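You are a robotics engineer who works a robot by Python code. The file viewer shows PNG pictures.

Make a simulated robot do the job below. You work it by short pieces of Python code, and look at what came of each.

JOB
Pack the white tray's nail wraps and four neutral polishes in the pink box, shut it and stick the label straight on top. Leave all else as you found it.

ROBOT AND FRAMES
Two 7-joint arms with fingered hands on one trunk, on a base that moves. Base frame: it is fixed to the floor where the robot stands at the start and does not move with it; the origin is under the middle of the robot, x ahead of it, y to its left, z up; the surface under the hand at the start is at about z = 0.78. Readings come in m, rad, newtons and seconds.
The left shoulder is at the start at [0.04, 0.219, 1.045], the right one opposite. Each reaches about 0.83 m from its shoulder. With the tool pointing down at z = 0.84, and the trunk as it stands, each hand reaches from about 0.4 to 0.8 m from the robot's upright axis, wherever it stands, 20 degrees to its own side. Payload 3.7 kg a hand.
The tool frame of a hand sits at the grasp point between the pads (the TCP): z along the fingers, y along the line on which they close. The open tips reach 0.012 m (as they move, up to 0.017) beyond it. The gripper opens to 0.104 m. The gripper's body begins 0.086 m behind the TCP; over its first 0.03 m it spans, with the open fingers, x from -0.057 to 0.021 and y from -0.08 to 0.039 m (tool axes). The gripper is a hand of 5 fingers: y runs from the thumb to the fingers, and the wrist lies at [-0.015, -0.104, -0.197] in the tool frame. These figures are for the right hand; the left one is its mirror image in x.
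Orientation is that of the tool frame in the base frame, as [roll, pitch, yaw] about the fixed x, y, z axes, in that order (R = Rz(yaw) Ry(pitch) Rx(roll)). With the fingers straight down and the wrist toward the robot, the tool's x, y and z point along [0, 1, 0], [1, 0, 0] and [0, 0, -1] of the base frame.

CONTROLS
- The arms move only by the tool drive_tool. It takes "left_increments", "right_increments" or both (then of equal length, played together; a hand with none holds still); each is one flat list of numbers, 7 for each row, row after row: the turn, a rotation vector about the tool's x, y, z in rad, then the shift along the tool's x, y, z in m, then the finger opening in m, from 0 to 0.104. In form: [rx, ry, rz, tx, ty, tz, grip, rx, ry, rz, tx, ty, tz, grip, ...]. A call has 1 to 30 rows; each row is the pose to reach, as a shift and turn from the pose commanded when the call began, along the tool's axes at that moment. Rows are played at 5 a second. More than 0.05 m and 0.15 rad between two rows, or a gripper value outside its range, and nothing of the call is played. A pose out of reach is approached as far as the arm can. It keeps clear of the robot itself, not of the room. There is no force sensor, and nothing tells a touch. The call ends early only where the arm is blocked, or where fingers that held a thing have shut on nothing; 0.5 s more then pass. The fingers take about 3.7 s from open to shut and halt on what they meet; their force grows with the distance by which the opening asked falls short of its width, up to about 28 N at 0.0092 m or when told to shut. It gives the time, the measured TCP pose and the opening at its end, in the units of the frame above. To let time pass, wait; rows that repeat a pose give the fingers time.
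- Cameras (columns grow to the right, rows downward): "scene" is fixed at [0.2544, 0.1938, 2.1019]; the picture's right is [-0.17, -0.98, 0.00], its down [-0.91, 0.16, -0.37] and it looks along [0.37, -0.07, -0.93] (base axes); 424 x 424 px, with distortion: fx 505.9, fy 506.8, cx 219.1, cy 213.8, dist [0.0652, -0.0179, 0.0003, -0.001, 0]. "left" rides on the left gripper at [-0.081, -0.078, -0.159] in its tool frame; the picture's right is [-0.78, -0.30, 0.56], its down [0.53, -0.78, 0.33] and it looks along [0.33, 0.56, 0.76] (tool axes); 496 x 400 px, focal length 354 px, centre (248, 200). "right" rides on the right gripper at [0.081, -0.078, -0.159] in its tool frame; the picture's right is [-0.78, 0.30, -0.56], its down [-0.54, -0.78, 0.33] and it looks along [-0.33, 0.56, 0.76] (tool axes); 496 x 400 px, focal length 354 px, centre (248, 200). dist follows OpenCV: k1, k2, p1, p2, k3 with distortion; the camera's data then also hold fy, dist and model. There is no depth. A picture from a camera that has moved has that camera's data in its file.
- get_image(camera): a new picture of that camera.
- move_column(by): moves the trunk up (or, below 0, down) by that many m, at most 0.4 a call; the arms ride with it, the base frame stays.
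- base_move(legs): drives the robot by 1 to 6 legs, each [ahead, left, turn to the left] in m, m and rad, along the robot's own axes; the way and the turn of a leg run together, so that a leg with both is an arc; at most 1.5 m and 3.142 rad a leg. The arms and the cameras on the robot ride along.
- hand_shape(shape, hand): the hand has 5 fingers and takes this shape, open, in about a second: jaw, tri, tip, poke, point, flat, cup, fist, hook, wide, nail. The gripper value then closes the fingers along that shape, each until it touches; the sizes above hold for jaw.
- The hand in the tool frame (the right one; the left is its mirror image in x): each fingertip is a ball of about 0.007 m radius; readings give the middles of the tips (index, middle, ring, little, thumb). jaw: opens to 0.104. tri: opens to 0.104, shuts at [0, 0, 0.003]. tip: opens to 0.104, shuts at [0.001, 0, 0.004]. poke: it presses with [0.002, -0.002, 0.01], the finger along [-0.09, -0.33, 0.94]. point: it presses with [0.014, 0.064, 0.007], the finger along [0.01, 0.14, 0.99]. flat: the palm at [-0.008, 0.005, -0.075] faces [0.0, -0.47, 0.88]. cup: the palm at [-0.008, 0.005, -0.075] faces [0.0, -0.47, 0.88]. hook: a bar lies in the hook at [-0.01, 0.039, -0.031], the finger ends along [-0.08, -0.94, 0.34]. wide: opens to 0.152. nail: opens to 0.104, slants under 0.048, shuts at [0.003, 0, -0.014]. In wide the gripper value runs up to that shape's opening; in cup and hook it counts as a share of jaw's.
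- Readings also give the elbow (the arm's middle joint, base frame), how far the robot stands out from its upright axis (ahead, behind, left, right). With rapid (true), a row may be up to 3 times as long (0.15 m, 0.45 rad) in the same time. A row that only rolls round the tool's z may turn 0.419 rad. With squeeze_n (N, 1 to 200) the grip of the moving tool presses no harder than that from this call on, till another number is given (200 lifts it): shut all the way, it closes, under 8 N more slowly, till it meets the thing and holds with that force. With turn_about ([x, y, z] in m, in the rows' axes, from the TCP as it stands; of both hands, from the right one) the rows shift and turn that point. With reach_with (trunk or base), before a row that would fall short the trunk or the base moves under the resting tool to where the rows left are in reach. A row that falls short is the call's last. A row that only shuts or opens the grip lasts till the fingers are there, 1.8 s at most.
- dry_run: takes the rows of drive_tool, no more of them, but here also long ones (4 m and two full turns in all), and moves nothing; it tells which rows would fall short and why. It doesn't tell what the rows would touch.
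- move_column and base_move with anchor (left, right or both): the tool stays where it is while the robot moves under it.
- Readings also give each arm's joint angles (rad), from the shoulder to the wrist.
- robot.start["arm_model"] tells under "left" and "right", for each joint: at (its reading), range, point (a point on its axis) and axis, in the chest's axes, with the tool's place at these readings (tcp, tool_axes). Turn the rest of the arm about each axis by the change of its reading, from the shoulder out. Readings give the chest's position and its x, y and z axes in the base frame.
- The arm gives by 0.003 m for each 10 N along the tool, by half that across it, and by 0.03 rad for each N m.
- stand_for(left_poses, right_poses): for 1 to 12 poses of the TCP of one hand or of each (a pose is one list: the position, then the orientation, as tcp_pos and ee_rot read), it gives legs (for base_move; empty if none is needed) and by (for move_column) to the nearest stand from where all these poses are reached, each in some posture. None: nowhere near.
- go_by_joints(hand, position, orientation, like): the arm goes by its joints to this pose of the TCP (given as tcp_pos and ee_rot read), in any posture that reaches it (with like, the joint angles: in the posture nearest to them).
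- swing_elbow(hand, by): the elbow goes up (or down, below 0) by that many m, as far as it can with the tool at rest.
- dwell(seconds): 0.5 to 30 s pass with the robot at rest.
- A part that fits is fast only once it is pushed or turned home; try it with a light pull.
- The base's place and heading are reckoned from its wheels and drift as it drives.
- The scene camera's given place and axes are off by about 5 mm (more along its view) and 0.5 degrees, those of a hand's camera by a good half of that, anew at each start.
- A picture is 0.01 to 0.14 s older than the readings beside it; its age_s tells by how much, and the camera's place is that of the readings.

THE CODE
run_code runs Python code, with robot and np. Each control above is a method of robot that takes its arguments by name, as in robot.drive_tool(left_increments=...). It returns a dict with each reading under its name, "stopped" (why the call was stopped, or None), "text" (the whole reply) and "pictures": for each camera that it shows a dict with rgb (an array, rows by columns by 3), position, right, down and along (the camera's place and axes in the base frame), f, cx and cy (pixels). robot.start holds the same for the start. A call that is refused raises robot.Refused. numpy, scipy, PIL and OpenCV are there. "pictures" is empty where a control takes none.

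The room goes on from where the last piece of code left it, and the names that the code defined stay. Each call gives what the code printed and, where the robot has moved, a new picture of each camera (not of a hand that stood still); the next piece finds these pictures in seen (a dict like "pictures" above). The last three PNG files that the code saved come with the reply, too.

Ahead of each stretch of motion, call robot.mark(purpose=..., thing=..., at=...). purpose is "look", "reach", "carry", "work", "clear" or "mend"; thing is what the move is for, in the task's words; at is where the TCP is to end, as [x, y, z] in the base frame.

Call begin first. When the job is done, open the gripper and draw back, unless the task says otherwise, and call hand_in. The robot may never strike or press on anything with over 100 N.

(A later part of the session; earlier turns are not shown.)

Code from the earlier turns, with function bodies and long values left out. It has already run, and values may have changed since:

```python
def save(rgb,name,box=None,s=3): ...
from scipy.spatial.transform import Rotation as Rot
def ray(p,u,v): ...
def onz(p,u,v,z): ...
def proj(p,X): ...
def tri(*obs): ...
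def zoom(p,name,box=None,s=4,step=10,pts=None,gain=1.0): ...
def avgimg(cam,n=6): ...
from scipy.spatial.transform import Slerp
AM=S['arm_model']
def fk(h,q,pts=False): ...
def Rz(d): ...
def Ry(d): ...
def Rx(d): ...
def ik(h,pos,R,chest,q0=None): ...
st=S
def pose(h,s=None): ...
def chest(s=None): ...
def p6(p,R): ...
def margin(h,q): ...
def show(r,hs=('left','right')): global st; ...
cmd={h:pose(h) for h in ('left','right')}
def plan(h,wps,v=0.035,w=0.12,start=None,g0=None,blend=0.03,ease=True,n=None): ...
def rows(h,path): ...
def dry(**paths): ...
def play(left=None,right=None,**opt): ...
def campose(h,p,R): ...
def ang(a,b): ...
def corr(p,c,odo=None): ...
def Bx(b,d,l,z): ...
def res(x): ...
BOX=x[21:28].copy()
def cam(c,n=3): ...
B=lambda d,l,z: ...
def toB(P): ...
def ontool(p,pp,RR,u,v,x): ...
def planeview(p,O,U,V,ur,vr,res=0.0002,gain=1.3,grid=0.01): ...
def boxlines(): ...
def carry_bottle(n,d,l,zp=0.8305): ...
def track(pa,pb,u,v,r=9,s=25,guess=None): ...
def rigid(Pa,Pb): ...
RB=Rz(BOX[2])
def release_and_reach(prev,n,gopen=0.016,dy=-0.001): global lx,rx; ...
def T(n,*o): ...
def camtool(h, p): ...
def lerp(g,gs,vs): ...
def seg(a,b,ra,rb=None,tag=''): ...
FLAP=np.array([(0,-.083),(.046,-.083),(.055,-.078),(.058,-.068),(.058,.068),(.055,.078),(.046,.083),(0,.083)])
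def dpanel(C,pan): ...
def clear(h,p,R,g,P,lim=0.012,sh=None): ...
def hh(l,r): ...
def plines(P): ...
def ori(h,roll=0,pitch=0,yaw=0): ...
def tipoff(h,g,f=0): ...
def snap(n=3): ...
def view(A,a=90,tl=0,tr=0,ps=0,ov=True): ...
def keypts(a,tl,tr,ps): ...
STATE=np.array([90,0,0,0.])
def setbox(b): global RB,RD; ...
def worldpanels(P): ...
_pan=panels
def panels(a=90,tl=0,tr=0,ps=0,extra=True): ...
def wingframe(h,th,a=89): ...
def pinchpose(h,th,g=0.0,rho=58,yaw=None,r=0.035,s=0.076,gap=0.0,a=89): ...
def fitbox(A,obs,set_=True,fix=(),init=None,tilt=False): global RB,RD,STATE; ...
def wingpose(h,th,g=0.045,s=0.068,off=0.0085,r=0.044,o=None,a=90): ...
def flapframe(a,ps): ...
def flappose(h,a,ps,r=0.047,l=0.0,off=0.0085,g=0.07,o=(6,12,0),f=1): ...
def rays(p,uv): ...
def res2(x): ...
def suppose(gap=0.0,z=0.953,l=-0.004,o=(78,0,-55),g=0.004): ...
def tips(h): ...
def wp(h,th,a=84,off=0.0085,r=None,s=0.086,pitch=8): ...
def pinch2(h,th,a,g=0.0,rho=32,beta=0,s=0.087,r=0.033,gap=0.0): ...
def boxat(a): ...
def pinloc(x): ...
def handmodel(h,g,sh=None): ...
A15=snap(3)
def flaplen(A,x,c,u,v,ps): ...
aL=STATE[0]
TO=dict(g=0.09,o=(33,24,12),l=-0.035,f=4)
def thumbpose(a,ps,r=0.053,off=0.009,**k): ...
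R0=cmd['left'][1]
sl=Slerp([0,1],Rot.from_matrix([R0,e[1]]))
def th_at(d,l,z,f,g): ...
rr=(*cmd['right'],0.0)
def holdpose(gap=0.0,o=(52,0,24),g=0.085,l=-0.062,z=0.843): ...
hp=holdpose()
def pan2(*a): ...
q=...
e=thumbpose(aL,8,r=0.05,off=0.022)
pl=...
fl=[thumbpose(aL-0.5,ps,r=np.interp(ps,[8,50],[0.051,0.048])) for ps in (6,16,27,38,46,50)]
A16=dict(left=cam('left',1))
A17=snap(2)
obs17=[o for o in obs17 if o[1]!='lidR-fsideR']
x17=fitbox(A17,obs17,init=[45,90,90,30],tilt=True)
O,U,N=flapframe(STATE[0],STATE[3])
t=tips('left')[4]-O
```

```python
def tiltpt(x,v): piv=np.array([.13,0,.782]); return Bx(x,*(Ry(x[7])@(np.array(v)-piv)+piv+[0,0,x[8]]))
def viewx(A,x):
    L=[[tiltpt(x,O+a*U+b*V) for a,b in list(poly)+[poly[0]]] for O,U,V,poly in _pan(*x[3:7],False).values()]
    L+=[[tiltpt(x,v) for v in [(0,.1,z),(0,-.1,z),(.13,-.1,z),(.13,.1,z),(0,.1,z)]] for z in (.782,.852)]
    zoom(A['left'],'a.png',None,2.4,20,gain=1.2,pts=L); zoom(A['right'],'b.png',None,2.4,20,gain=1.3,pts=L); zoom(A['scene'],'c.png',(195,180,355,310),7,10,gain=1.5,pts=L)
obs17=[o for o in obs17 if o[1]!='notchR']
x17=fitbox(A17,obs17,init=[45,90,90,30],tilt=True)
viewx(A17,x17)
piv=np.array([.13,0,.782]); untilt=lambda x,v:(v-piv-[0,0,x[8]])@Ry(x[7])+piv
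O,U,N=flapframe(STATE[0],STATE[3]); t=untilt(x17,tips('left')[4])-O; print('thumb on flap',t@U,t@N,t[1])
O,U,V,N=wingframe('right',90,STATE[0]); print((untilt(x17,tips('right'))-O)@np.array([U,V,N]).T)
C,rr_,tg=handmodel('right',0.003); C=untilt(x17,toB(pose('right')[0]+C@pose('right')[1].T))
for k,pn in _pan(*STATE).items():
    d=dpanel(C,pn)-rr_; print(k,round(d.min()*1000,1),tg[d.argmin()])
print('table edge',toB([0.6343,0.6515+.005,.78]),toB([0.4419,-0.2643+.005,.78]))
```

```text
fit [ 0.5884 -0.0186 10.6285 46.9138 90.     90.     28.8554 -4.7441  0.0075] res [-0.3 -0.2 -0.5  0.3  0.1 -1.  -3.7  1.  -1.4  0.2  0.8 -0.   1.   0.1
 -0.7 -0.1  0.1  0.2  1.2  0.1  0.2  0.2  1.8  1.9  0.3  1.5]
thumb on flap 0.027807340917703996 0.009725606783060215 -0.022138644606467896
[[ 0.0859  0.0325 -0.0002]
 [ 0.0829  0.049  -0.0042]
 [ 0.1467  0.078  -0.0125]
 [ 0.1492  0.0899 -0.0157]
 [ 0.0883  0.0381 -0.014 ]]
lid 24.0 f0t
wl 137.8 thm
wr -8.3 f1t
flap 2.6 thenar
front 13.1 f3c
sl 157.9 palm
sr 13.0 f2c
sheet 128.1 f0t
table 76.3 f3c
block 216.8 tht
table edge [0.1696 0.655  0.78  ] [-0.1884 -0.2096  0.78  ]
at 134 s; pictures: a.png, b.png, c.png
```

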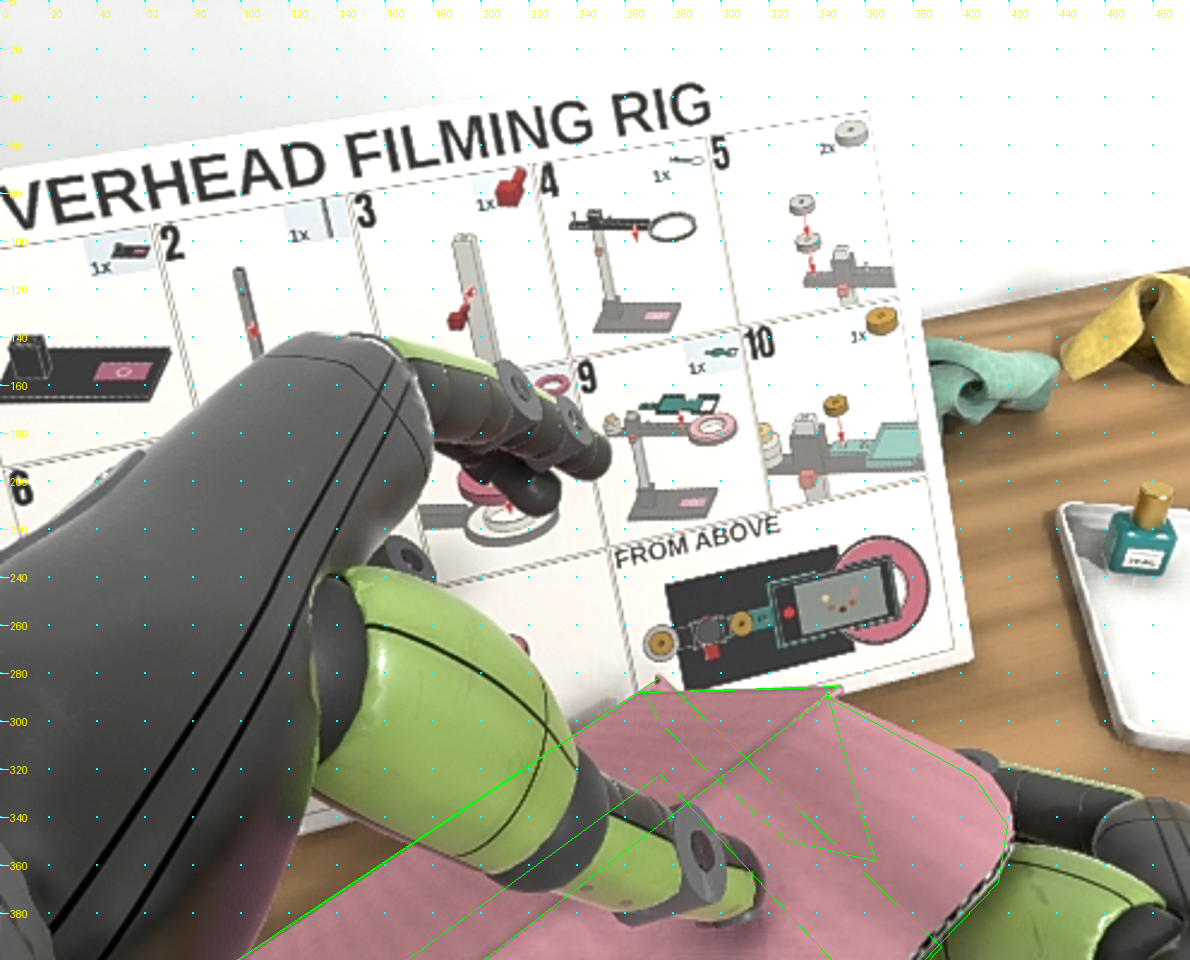

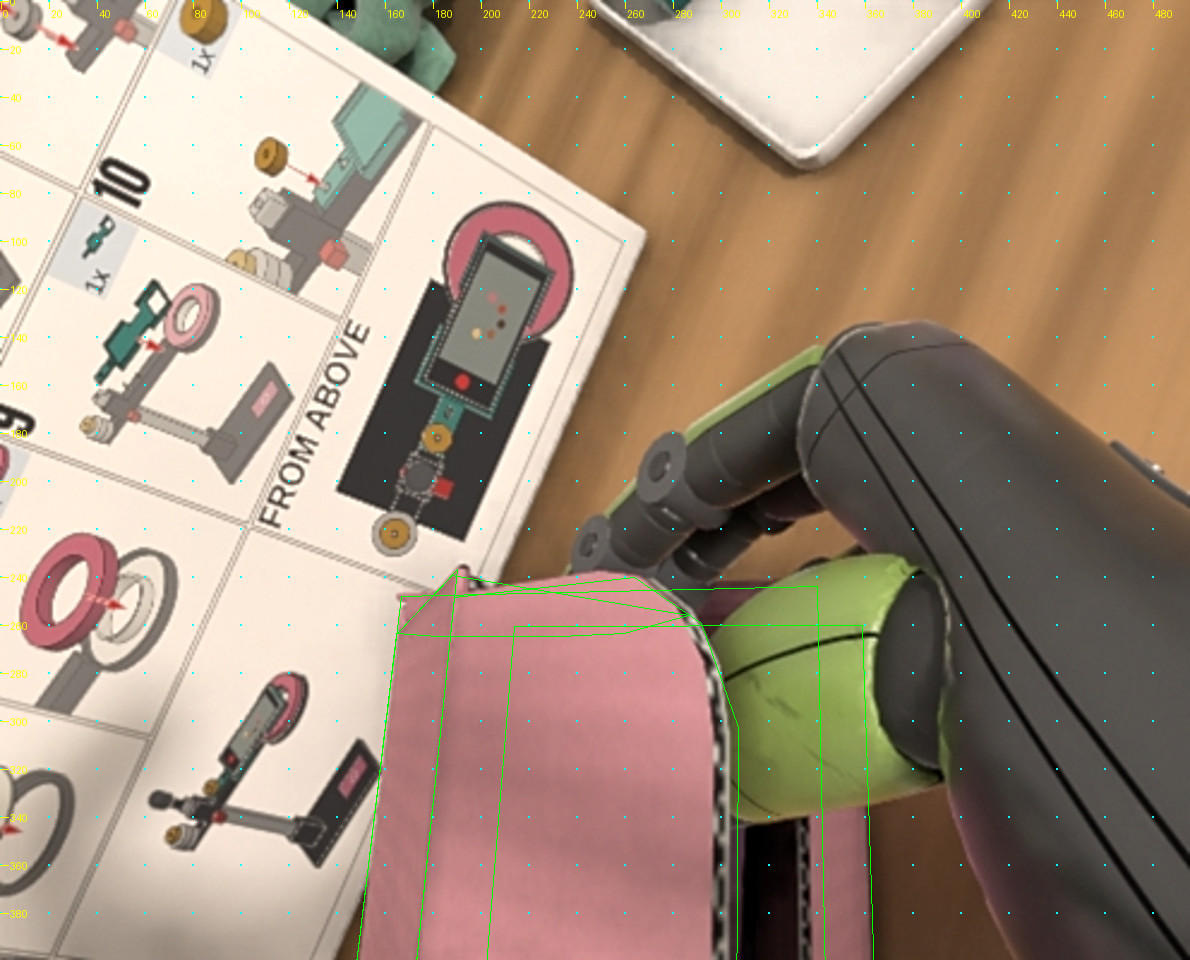

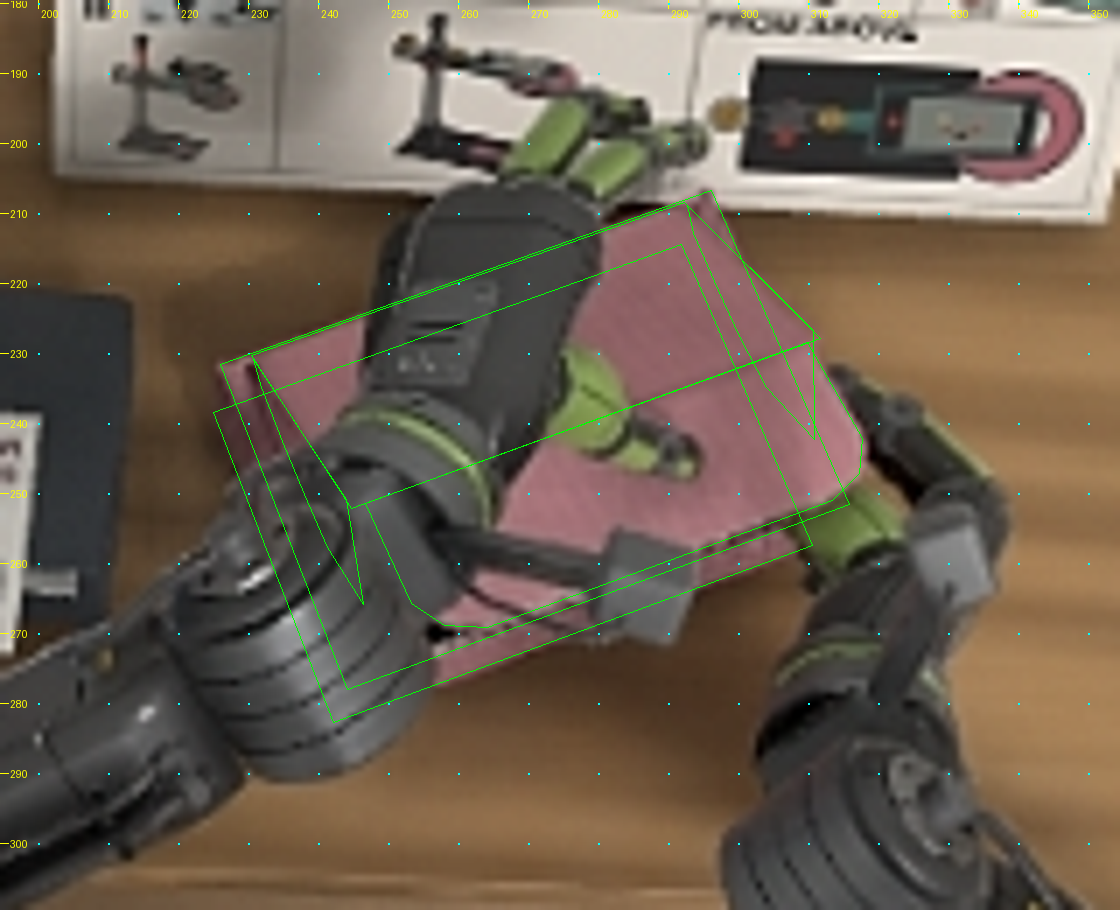

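```python
Rl=cmd['left'][1]; to=Rl@tipoff('left',0.09,4); print(toB(cmd['left'][0]+to))
pl=[(B(d,l,z)-to,Rl,0.09) for d,l,z in [(0.012,-0.02,0.960),(0.022,-0.02,0.970),(0.028,-0.02,0.982),(0.023,-0.019,0.991),(0.016,-0.018,0.995)]]
robot.mark(purpose='mend',thing='pink box front flap',at=list(pl[-1][0]))
play(left=pl)
A18=snap(2); viewx(A18,np.r_[x17[:3],48,90,98,13,0,0]); print(st['left_fingertips'],st['right_fingertips'])
```

```text
[ 0.0106 -0.0183  0.9529]
t 135.3 stopped: None
  left [0.6552, -0.0397, 1.0157] [2.722, 0.58, 1.156] gap 0.0896 q [1.031, 0.564, -0.97, 1.943, 0.511, -1.051, 1.358]
   err left [-0.0012  0.001   0.0008] [-0.2  0.1  0. ]
[[-0.0088, 0.0515, 0.0034], [0.0076, 0.052, 0.0034], [0.0256, -0.0068, -0.0546], [0.0373, -0.0091, -0.0619], [-0.0001, -0.0538, 0.0028]] [[0.0077, 0.0052, 0.0033], [-0.0083, 0.0066, 0.0034], [-0.0254, -0.0048, -0.0654], [-0.0368, -0.0044, -0.0706], [-0.0014, -0.0069, 0.0007]]
at 135 s; pictures: scene, left, a.png, b.png, c.png
```

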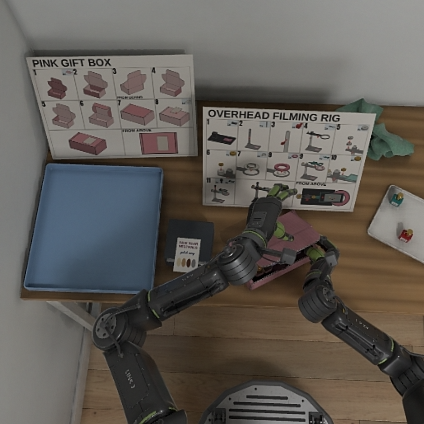

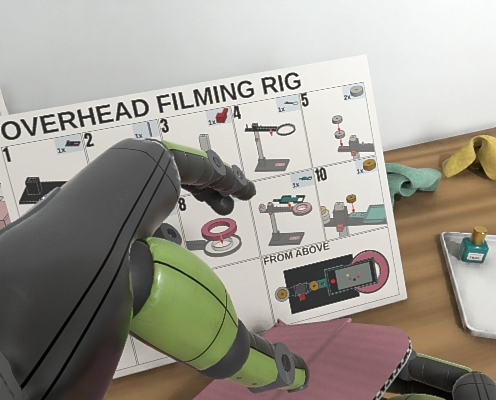

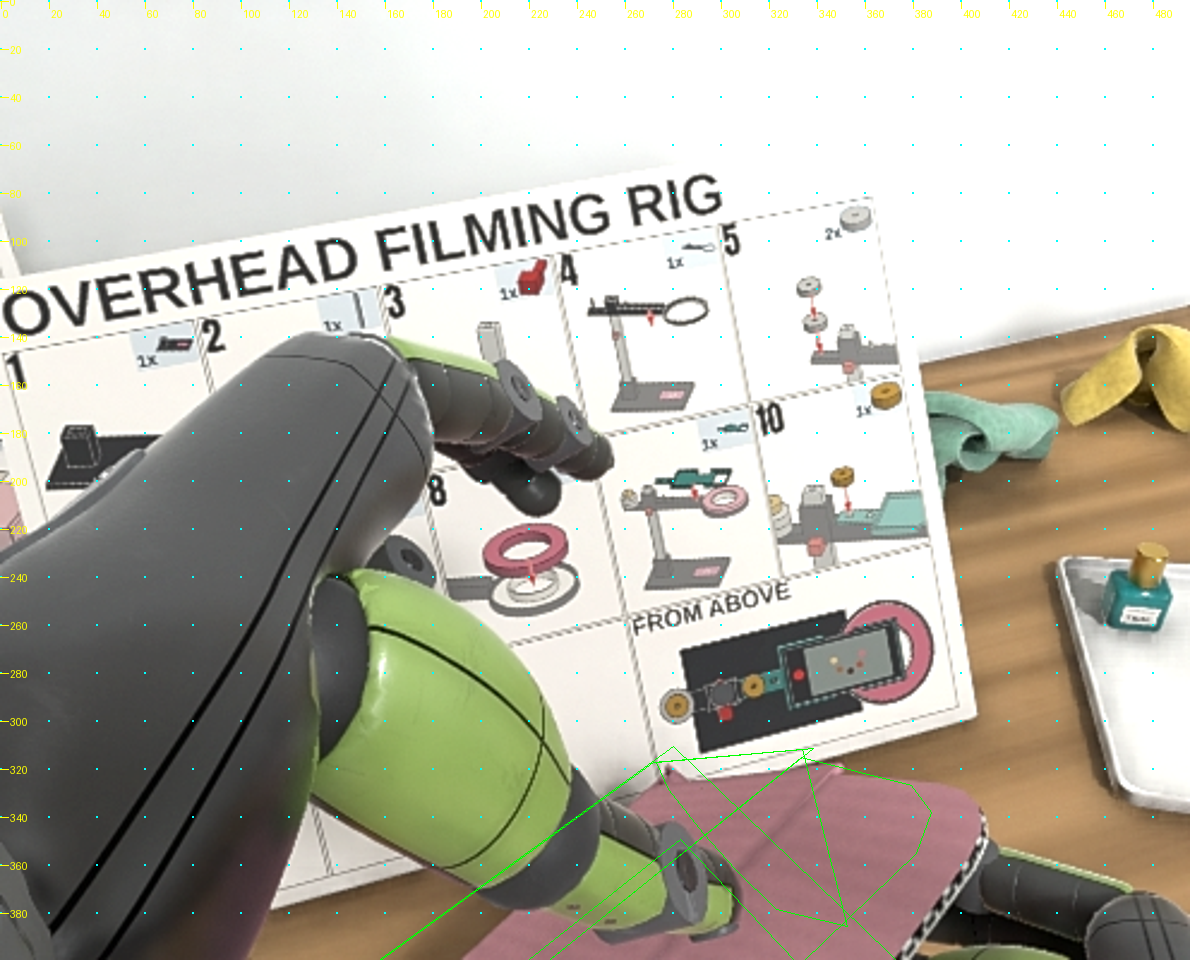

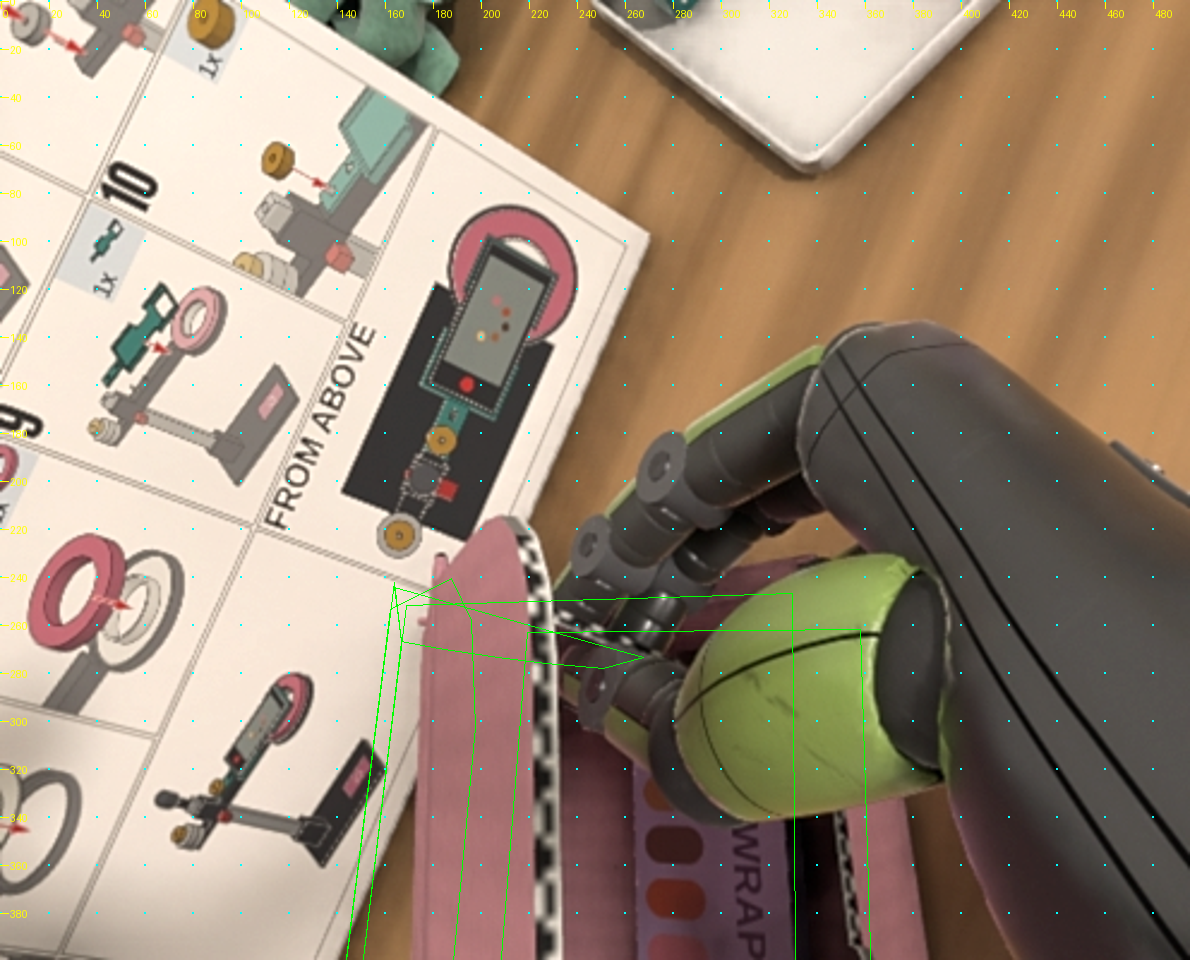

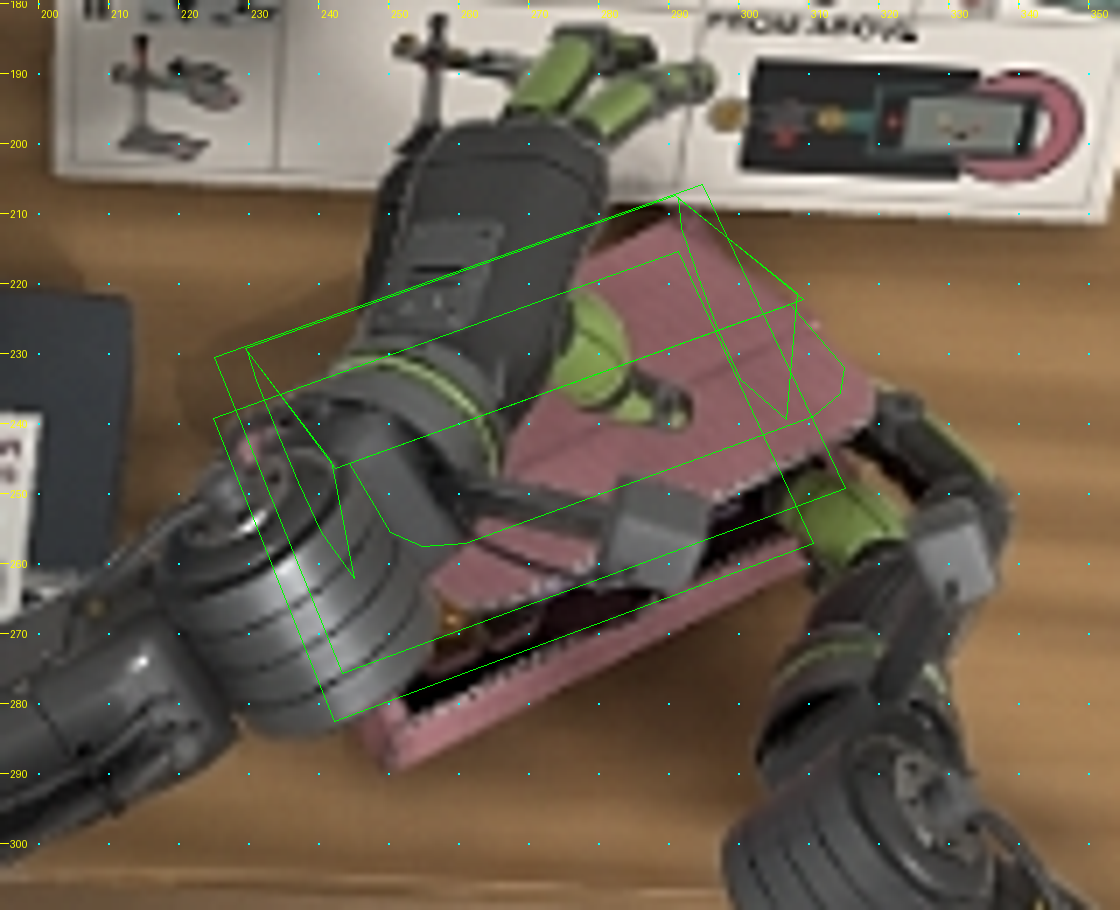

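```python
import inspect
obs=[('l','lidR',350,318),('l','BtR',278,318),('l','hingeL-hingeR',195,398),('l','ftopL-ftopR',379,396),
('r','lidR',183,231),('r','BtR',175,259),('r','ftopL-ftopR',227,320),('r','ftopL-ftopR',228,395),('r','FiL-FiR',349,342),('r','FiL-FiR',357,396),
('s','FbL',251,290),('s','FtL',250.5,282.5),('s','FbL-FbR',309,260),('s','lidR',310.5,226),('s','hingeR',293,209),('s','ftopL-ftopR',268,265),('s','ftopL-ftopR',300,249)]
x18=fitbox(A18,obs,set_=False,init=[48,90,90,13])
viewx(A18,x18)
```

```text
fit [ 0.573  -0.0314 16.9896 47.1234 90.     90.      9.4088 -0.0001 -0.    ] res [ 1.9 -0.2  1.4  0.   0.   0.5 -0.1  0.5 -0.1 -0.3 -0.1 -0.2  1.5  2.2
 -1.4  1.4  1.1  2.9 -1.3  2.6 -0.7 -3.1  2.4  0.2  0.2]
at 135 s; pictures: a.png, b.png, c.png
```

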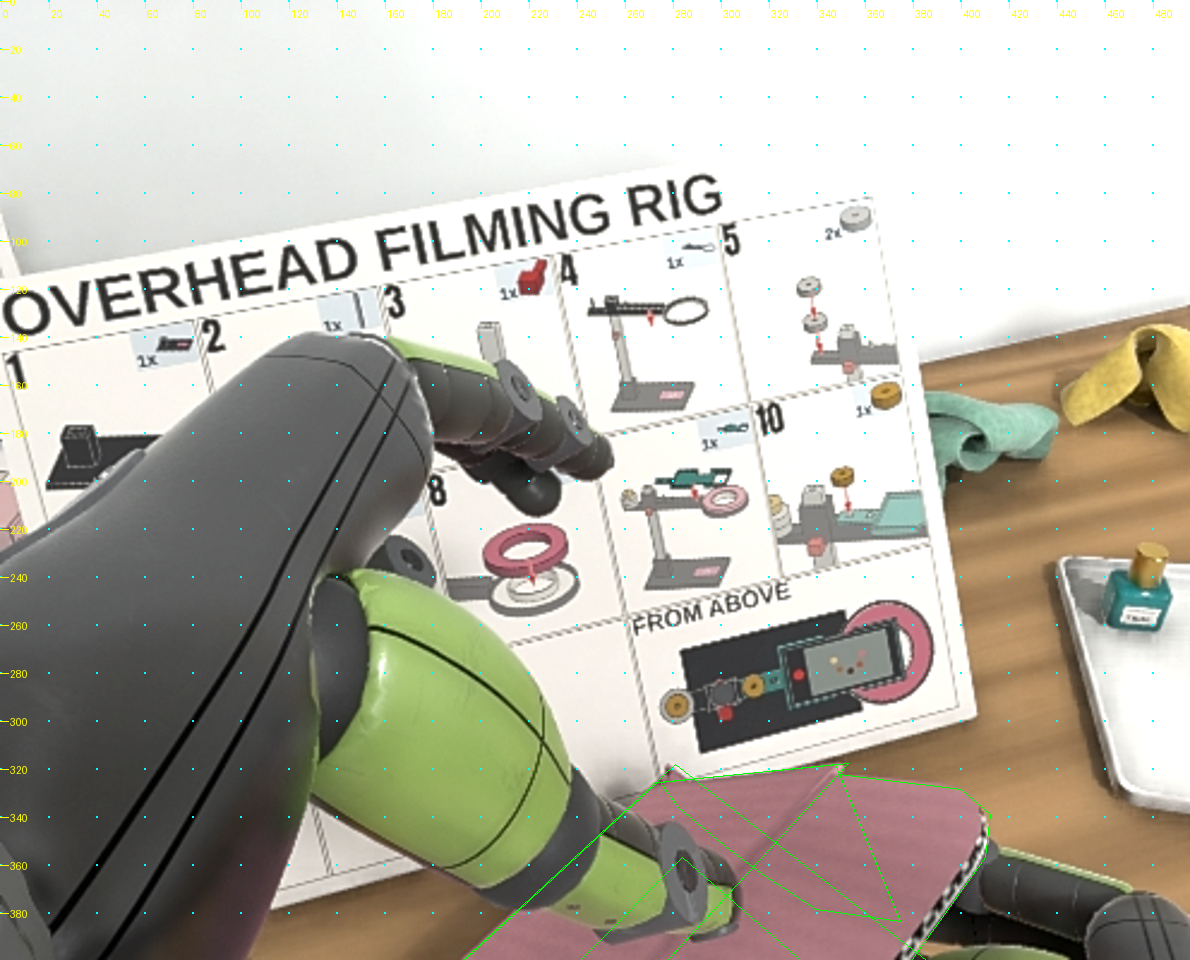

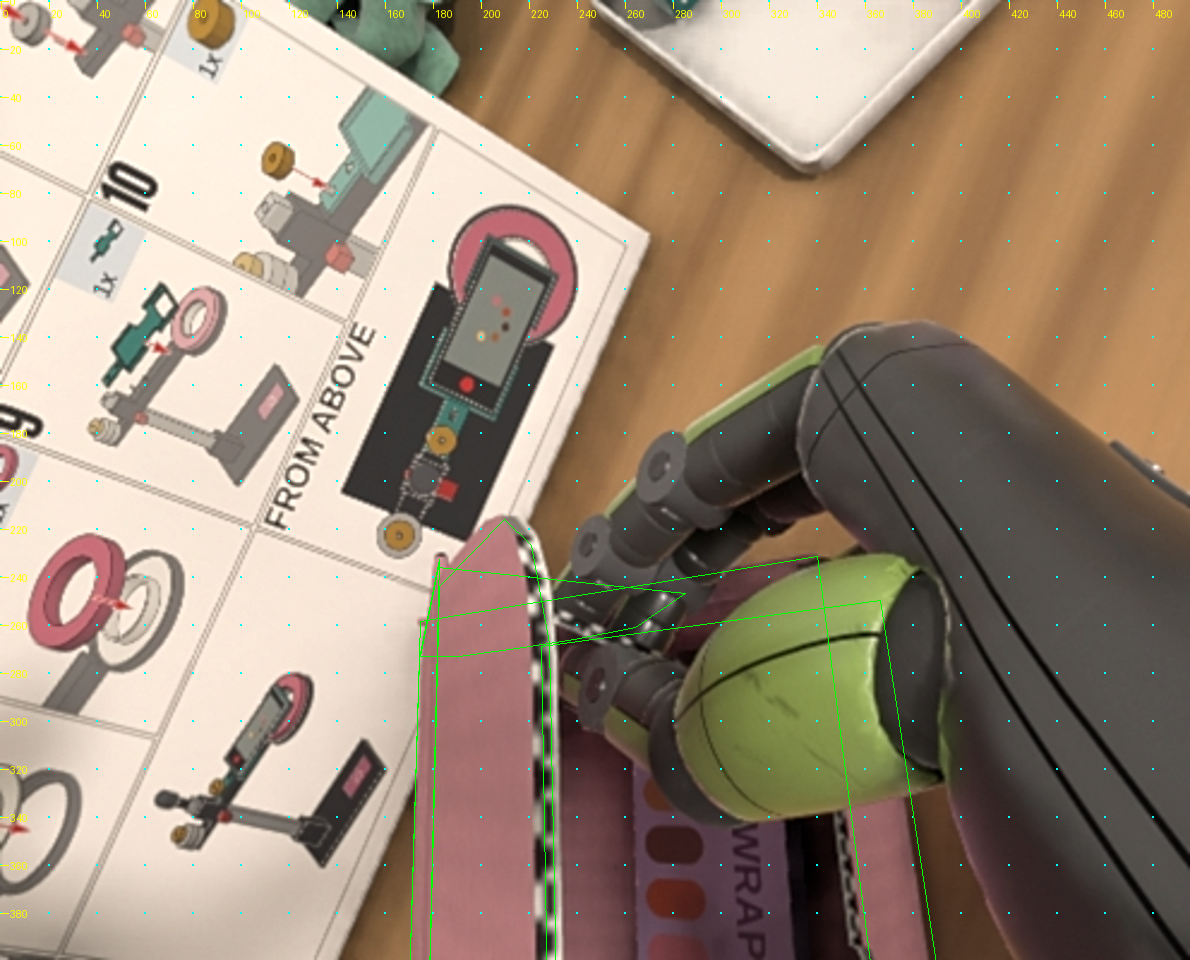

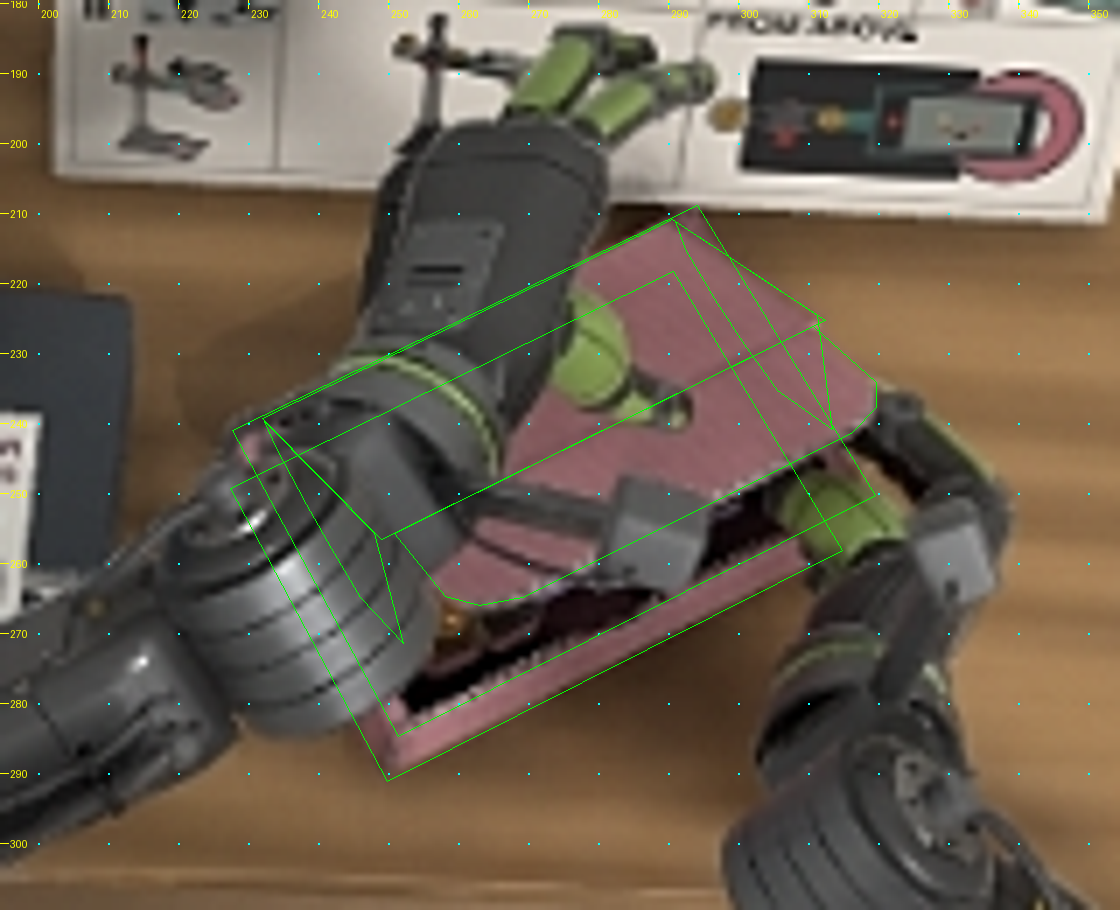

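```python
setbox(x18); STATE=x18[3:7]
p,R=pose('right'); print('axes in box frame\n',RB.T@R); print('tips',tips('right')); print('tcp',toB(p)); print(st['right_joint angles'], st['left_joint angles'])
print([j['range'] for j in robot.start['arm_model']['right']['joints']] if 'joints' in robot.start['arm_model']['right'] else robot.start['arm_model']['right'].keys())
print('cmd err',p-cmd['right'][0],np.degrees(Rot.from_matrix(R@cmd['right'][1].T).as_rotvec()))
print('left tips',tips('left'))
print({k:v for k,v in st.items() if k not in('text','pictures')})
```

```text
axes in box frame
 [[ 0.4111 -0.1531  0.8987]
 [-0.4161 -0.9086  0.0356]
 [ 0.8111 -0.3886 -0.4372]]
tips [[ 0.0464 -0.0831  0.8962]
 [ 0.0397 -0.0778  0.8826]
 [-0.0274 -0.0627  0.9033]
 [-0.0368 -0.0585  0.8961]
 [ 0.0422 -0.0685  0.8946]]
tcp [ 0.0411 -0.0753  0.8934]
[0.593, 0.239, -0.901, 1.897, -0.22, -1.616, 2.667] [1.031, 0.564, -0.97, 1.943, 0.511, -1.051, 1.358]
dict_keys(['at', 'range', 'point', 'axis', 'slides', 'tcp', 'tool_axes'])
cmd err [0.0011 0.0011 0.002 ] [-0.4467 -0.059   0.075 ]
left tips [[ 0.1144 -0.0618  1.0355]
 [ 0.1238 -0.0516  1.0267]
 [ 0.0854  0.0223  1.0411]
 [ 0.09    0.0355  1.0394]
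 [ 0.031  -0.0109  0.9953]]
{'stopped': None, 'clock': 135.3, 'left_tcp_pos': [0.6552, -0.0397, 1.0157], 'left_ee_rot': [2.722, 0.58, 1.156], 'left_finger_gap': 0.0896, 'left_shape': 'tri', 'left_fingertips': [[-0.0088, 0.0515, 0.0034], [0.0076, 0.052, 0.0034], [0.0256, -0.0068, -0.0546], [0.0373, -0.0091, -0.0619], [-0.0001, -0.0538, 0.0028]], 'left_joint angles': [1.031, 0.564, -0.97, 1.943, 0.511, -1.051, 1.358], 'left_elbow': [0.4571, 0.3779, 1.0134], 'right_tcp_pos': [0.6343, -0.0914, 0.8934], 'right_ee_rot': [-2.415, -0.946, -0.495], 'right_finger_gap': 0.0027, 'right_shape': 'tri', 'right_fingertips': [[0.0077, 0.0052, 0.0033], [-0.0083, 0.0066, 0.0034], [-0.0254, -0.0048, -0.0654], [-0.0368, -0.0044, -0.0706], [-0.0014, -0.0069, 0.0007]], 'right_joint angles': [0.593, 0.239, -0.901, 1.897, -0.22, -1.616, 2.667], 'right_elbow': [0.2643, -0.2501, 0.8928], "left joints allow a turn about the tool's z of": [0.698, -2.094], 'trunk travel left (down, up)': [-0.382, 0.089], 'robot x, y, heading': [0.1, 0.0642, -0.208], 'stands out': [0.63, 0.354, 0.45, 0.347], 'chest position': [0.1051, 0.0678, 1.1449], 'chest axes': [[0.9781, -0.2081, -0.002], [0.2081, 0.9781, -0.0006], [0.0021, 0.0001, 1.0]]}
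at 135 s; pictures: none, as the robot has not moved
```

```python
print(TO)
for a in (55,50,47,40):
  for t in (90,110):
    O,U,V,poly=_pan(a,90,t,10,False)['wingR'] if 'wingR' in _pan(a,90,t,10,False) else list(_pan(a,90,t,10,False).values())[2]
    print(a,t,np.array([O+u*U+v*V for u,v in poly]).round(3).tolist())
P=panels(47,90,110,10)
print(P.keys())
p,R=pose('right')
print('now',clear('right',p,R,0.003,P,0.015))
for d in (0,0.01,0.02,0.04,0.06):
    print(d,clear('right',p+RB@np.array([-d,-0.008,0]),R,0.025,panels(47,90,90,10),0.015))
print(AM['right']['range'],AM['left']['range'])
```

```text
{'g': 0.09, 'o': (33, 24, 12), 'l': -0.035, 'f': 4}
55 90 [[0.127, -0.088, 0.855], [0.117, -0.088, 0.849], [0.093, -0.088, 0.852], [0.074, -0.088, 0.857], [0.052, -0.088, 0.865], [0.027, -0.088, 0.9], [0.062, -0.088, 0.949]]
55 110 [[0.127, -0.088, 0.855], [0.117, -0.084, 0.85], [0.094, -0.078, 0.853], [0.076, -0.073, 0.858], [0.055, -0.069, 0.867], [0.03, -0.069, 0.902], [0.062, -0.088, 0.949]]
50 90 [[0.127, -0.088, 0.855], [0.117, -0.088, 0.848], [0.093, -0.088, 0.849], [0.074, -0.088, 0.852], [0.051, -0.088, 0.858], [0.024, -0.088, 0.891], [0.054, -0.088, 0.943]]
50 110 [[0.127, -0.088, 0.855], [0.118, -0.084, 0.849], [0.095, -0.078, 0.85], [0.076, -0.073, 0.854], [0.054, -0.069, 0.861], [0.026, -0.069, 0.893], [0.054, -0.088, 0.943]]
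47 90 [[0.127, -0.088, 0.855], [0.117, -0.088, 0.848], [0.093, -0.088, 0.847], [0.074, -0.088, 0.849], [0.051, -0.088, 0.854], [0.022, -0.088, 0.886], [0.049, -0.088, 0.939]]
47 110 [[0.127, -0.088, 0.855], [0.118, -0.084, 0.848], [0.095, -0.078, 0.848], [0.076, -0.073, 0.851], [0.054, -0.069, 0.857], [0.024, -0.069, 0.888], [0.049, -0.088, 0.939]]
40 90 [[0.127, -0.088, 0.855], [0.118, -0.088, 0.846], [0.094, -0.088, 0.843], [0.075, -0.088, 0.843], [0.052, -0.088, 0.845], [0.019, -0.088, 0.872], [0.039, -0.088, 0.928]]
40 110 [[0.127, -0.088, 0.855], [0.119, -0.084, 0.847], [0.096, -0.078, 0.844], [0.076, -0.073, 0.845], [0.054, -0.069, 0.847], [0.021, -0.069, 0.875], [0.039, -0.088, 0.928]]
dict_keys(['lid', 'wl', 'wr', 'flap', 'front', 'sl', 'sr', 'sheet', 'table', 'block'])
now wr/f1t:-0.7 wr/tht:0.4 wr/f0t:1 wr/thm:8 front/f3c:9.5 front/f2c:12 wr/f0m:12.1 wr/f1m:13.8 sr/f2c:14.4
0 wr/f1t:2 front/f3c:9.5 wr/f0t:9.5 sr/f3c:11.7 front/f2c:12 sr/f2c:12 wr/f2c:13.9 wr/f1m:14.1 sr/f1t:14.8
0.01 wr/f1t:2.3 wr/f0t:9.5 sr/f2c:14 sr/f1t:14.8
0.02 wr/f1t:5.7 wr/f0t:9.5 sr/f1t:14.8
0.04 sr/f1t:14.9
0.06 
[[-1.15192, 2.96706], [-0.40143, 2.56563], [-2.56563, 2.56563], [0.03491, 2.51327], [-2.86234, 2.86234], [-2.00713, 2.00713], [-3.00197, 3.00197]] [[-1.15192, 2.96706], [-0.40143, 2.56563], [-2.56563, 2.56563], [0.03491, 2.51327], [-2.86234, 2.86234], [-2.00713, 2.00713], [-3.00197, 3.00197]]
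at 135 s; pictures: none, as the robot has not moved
```

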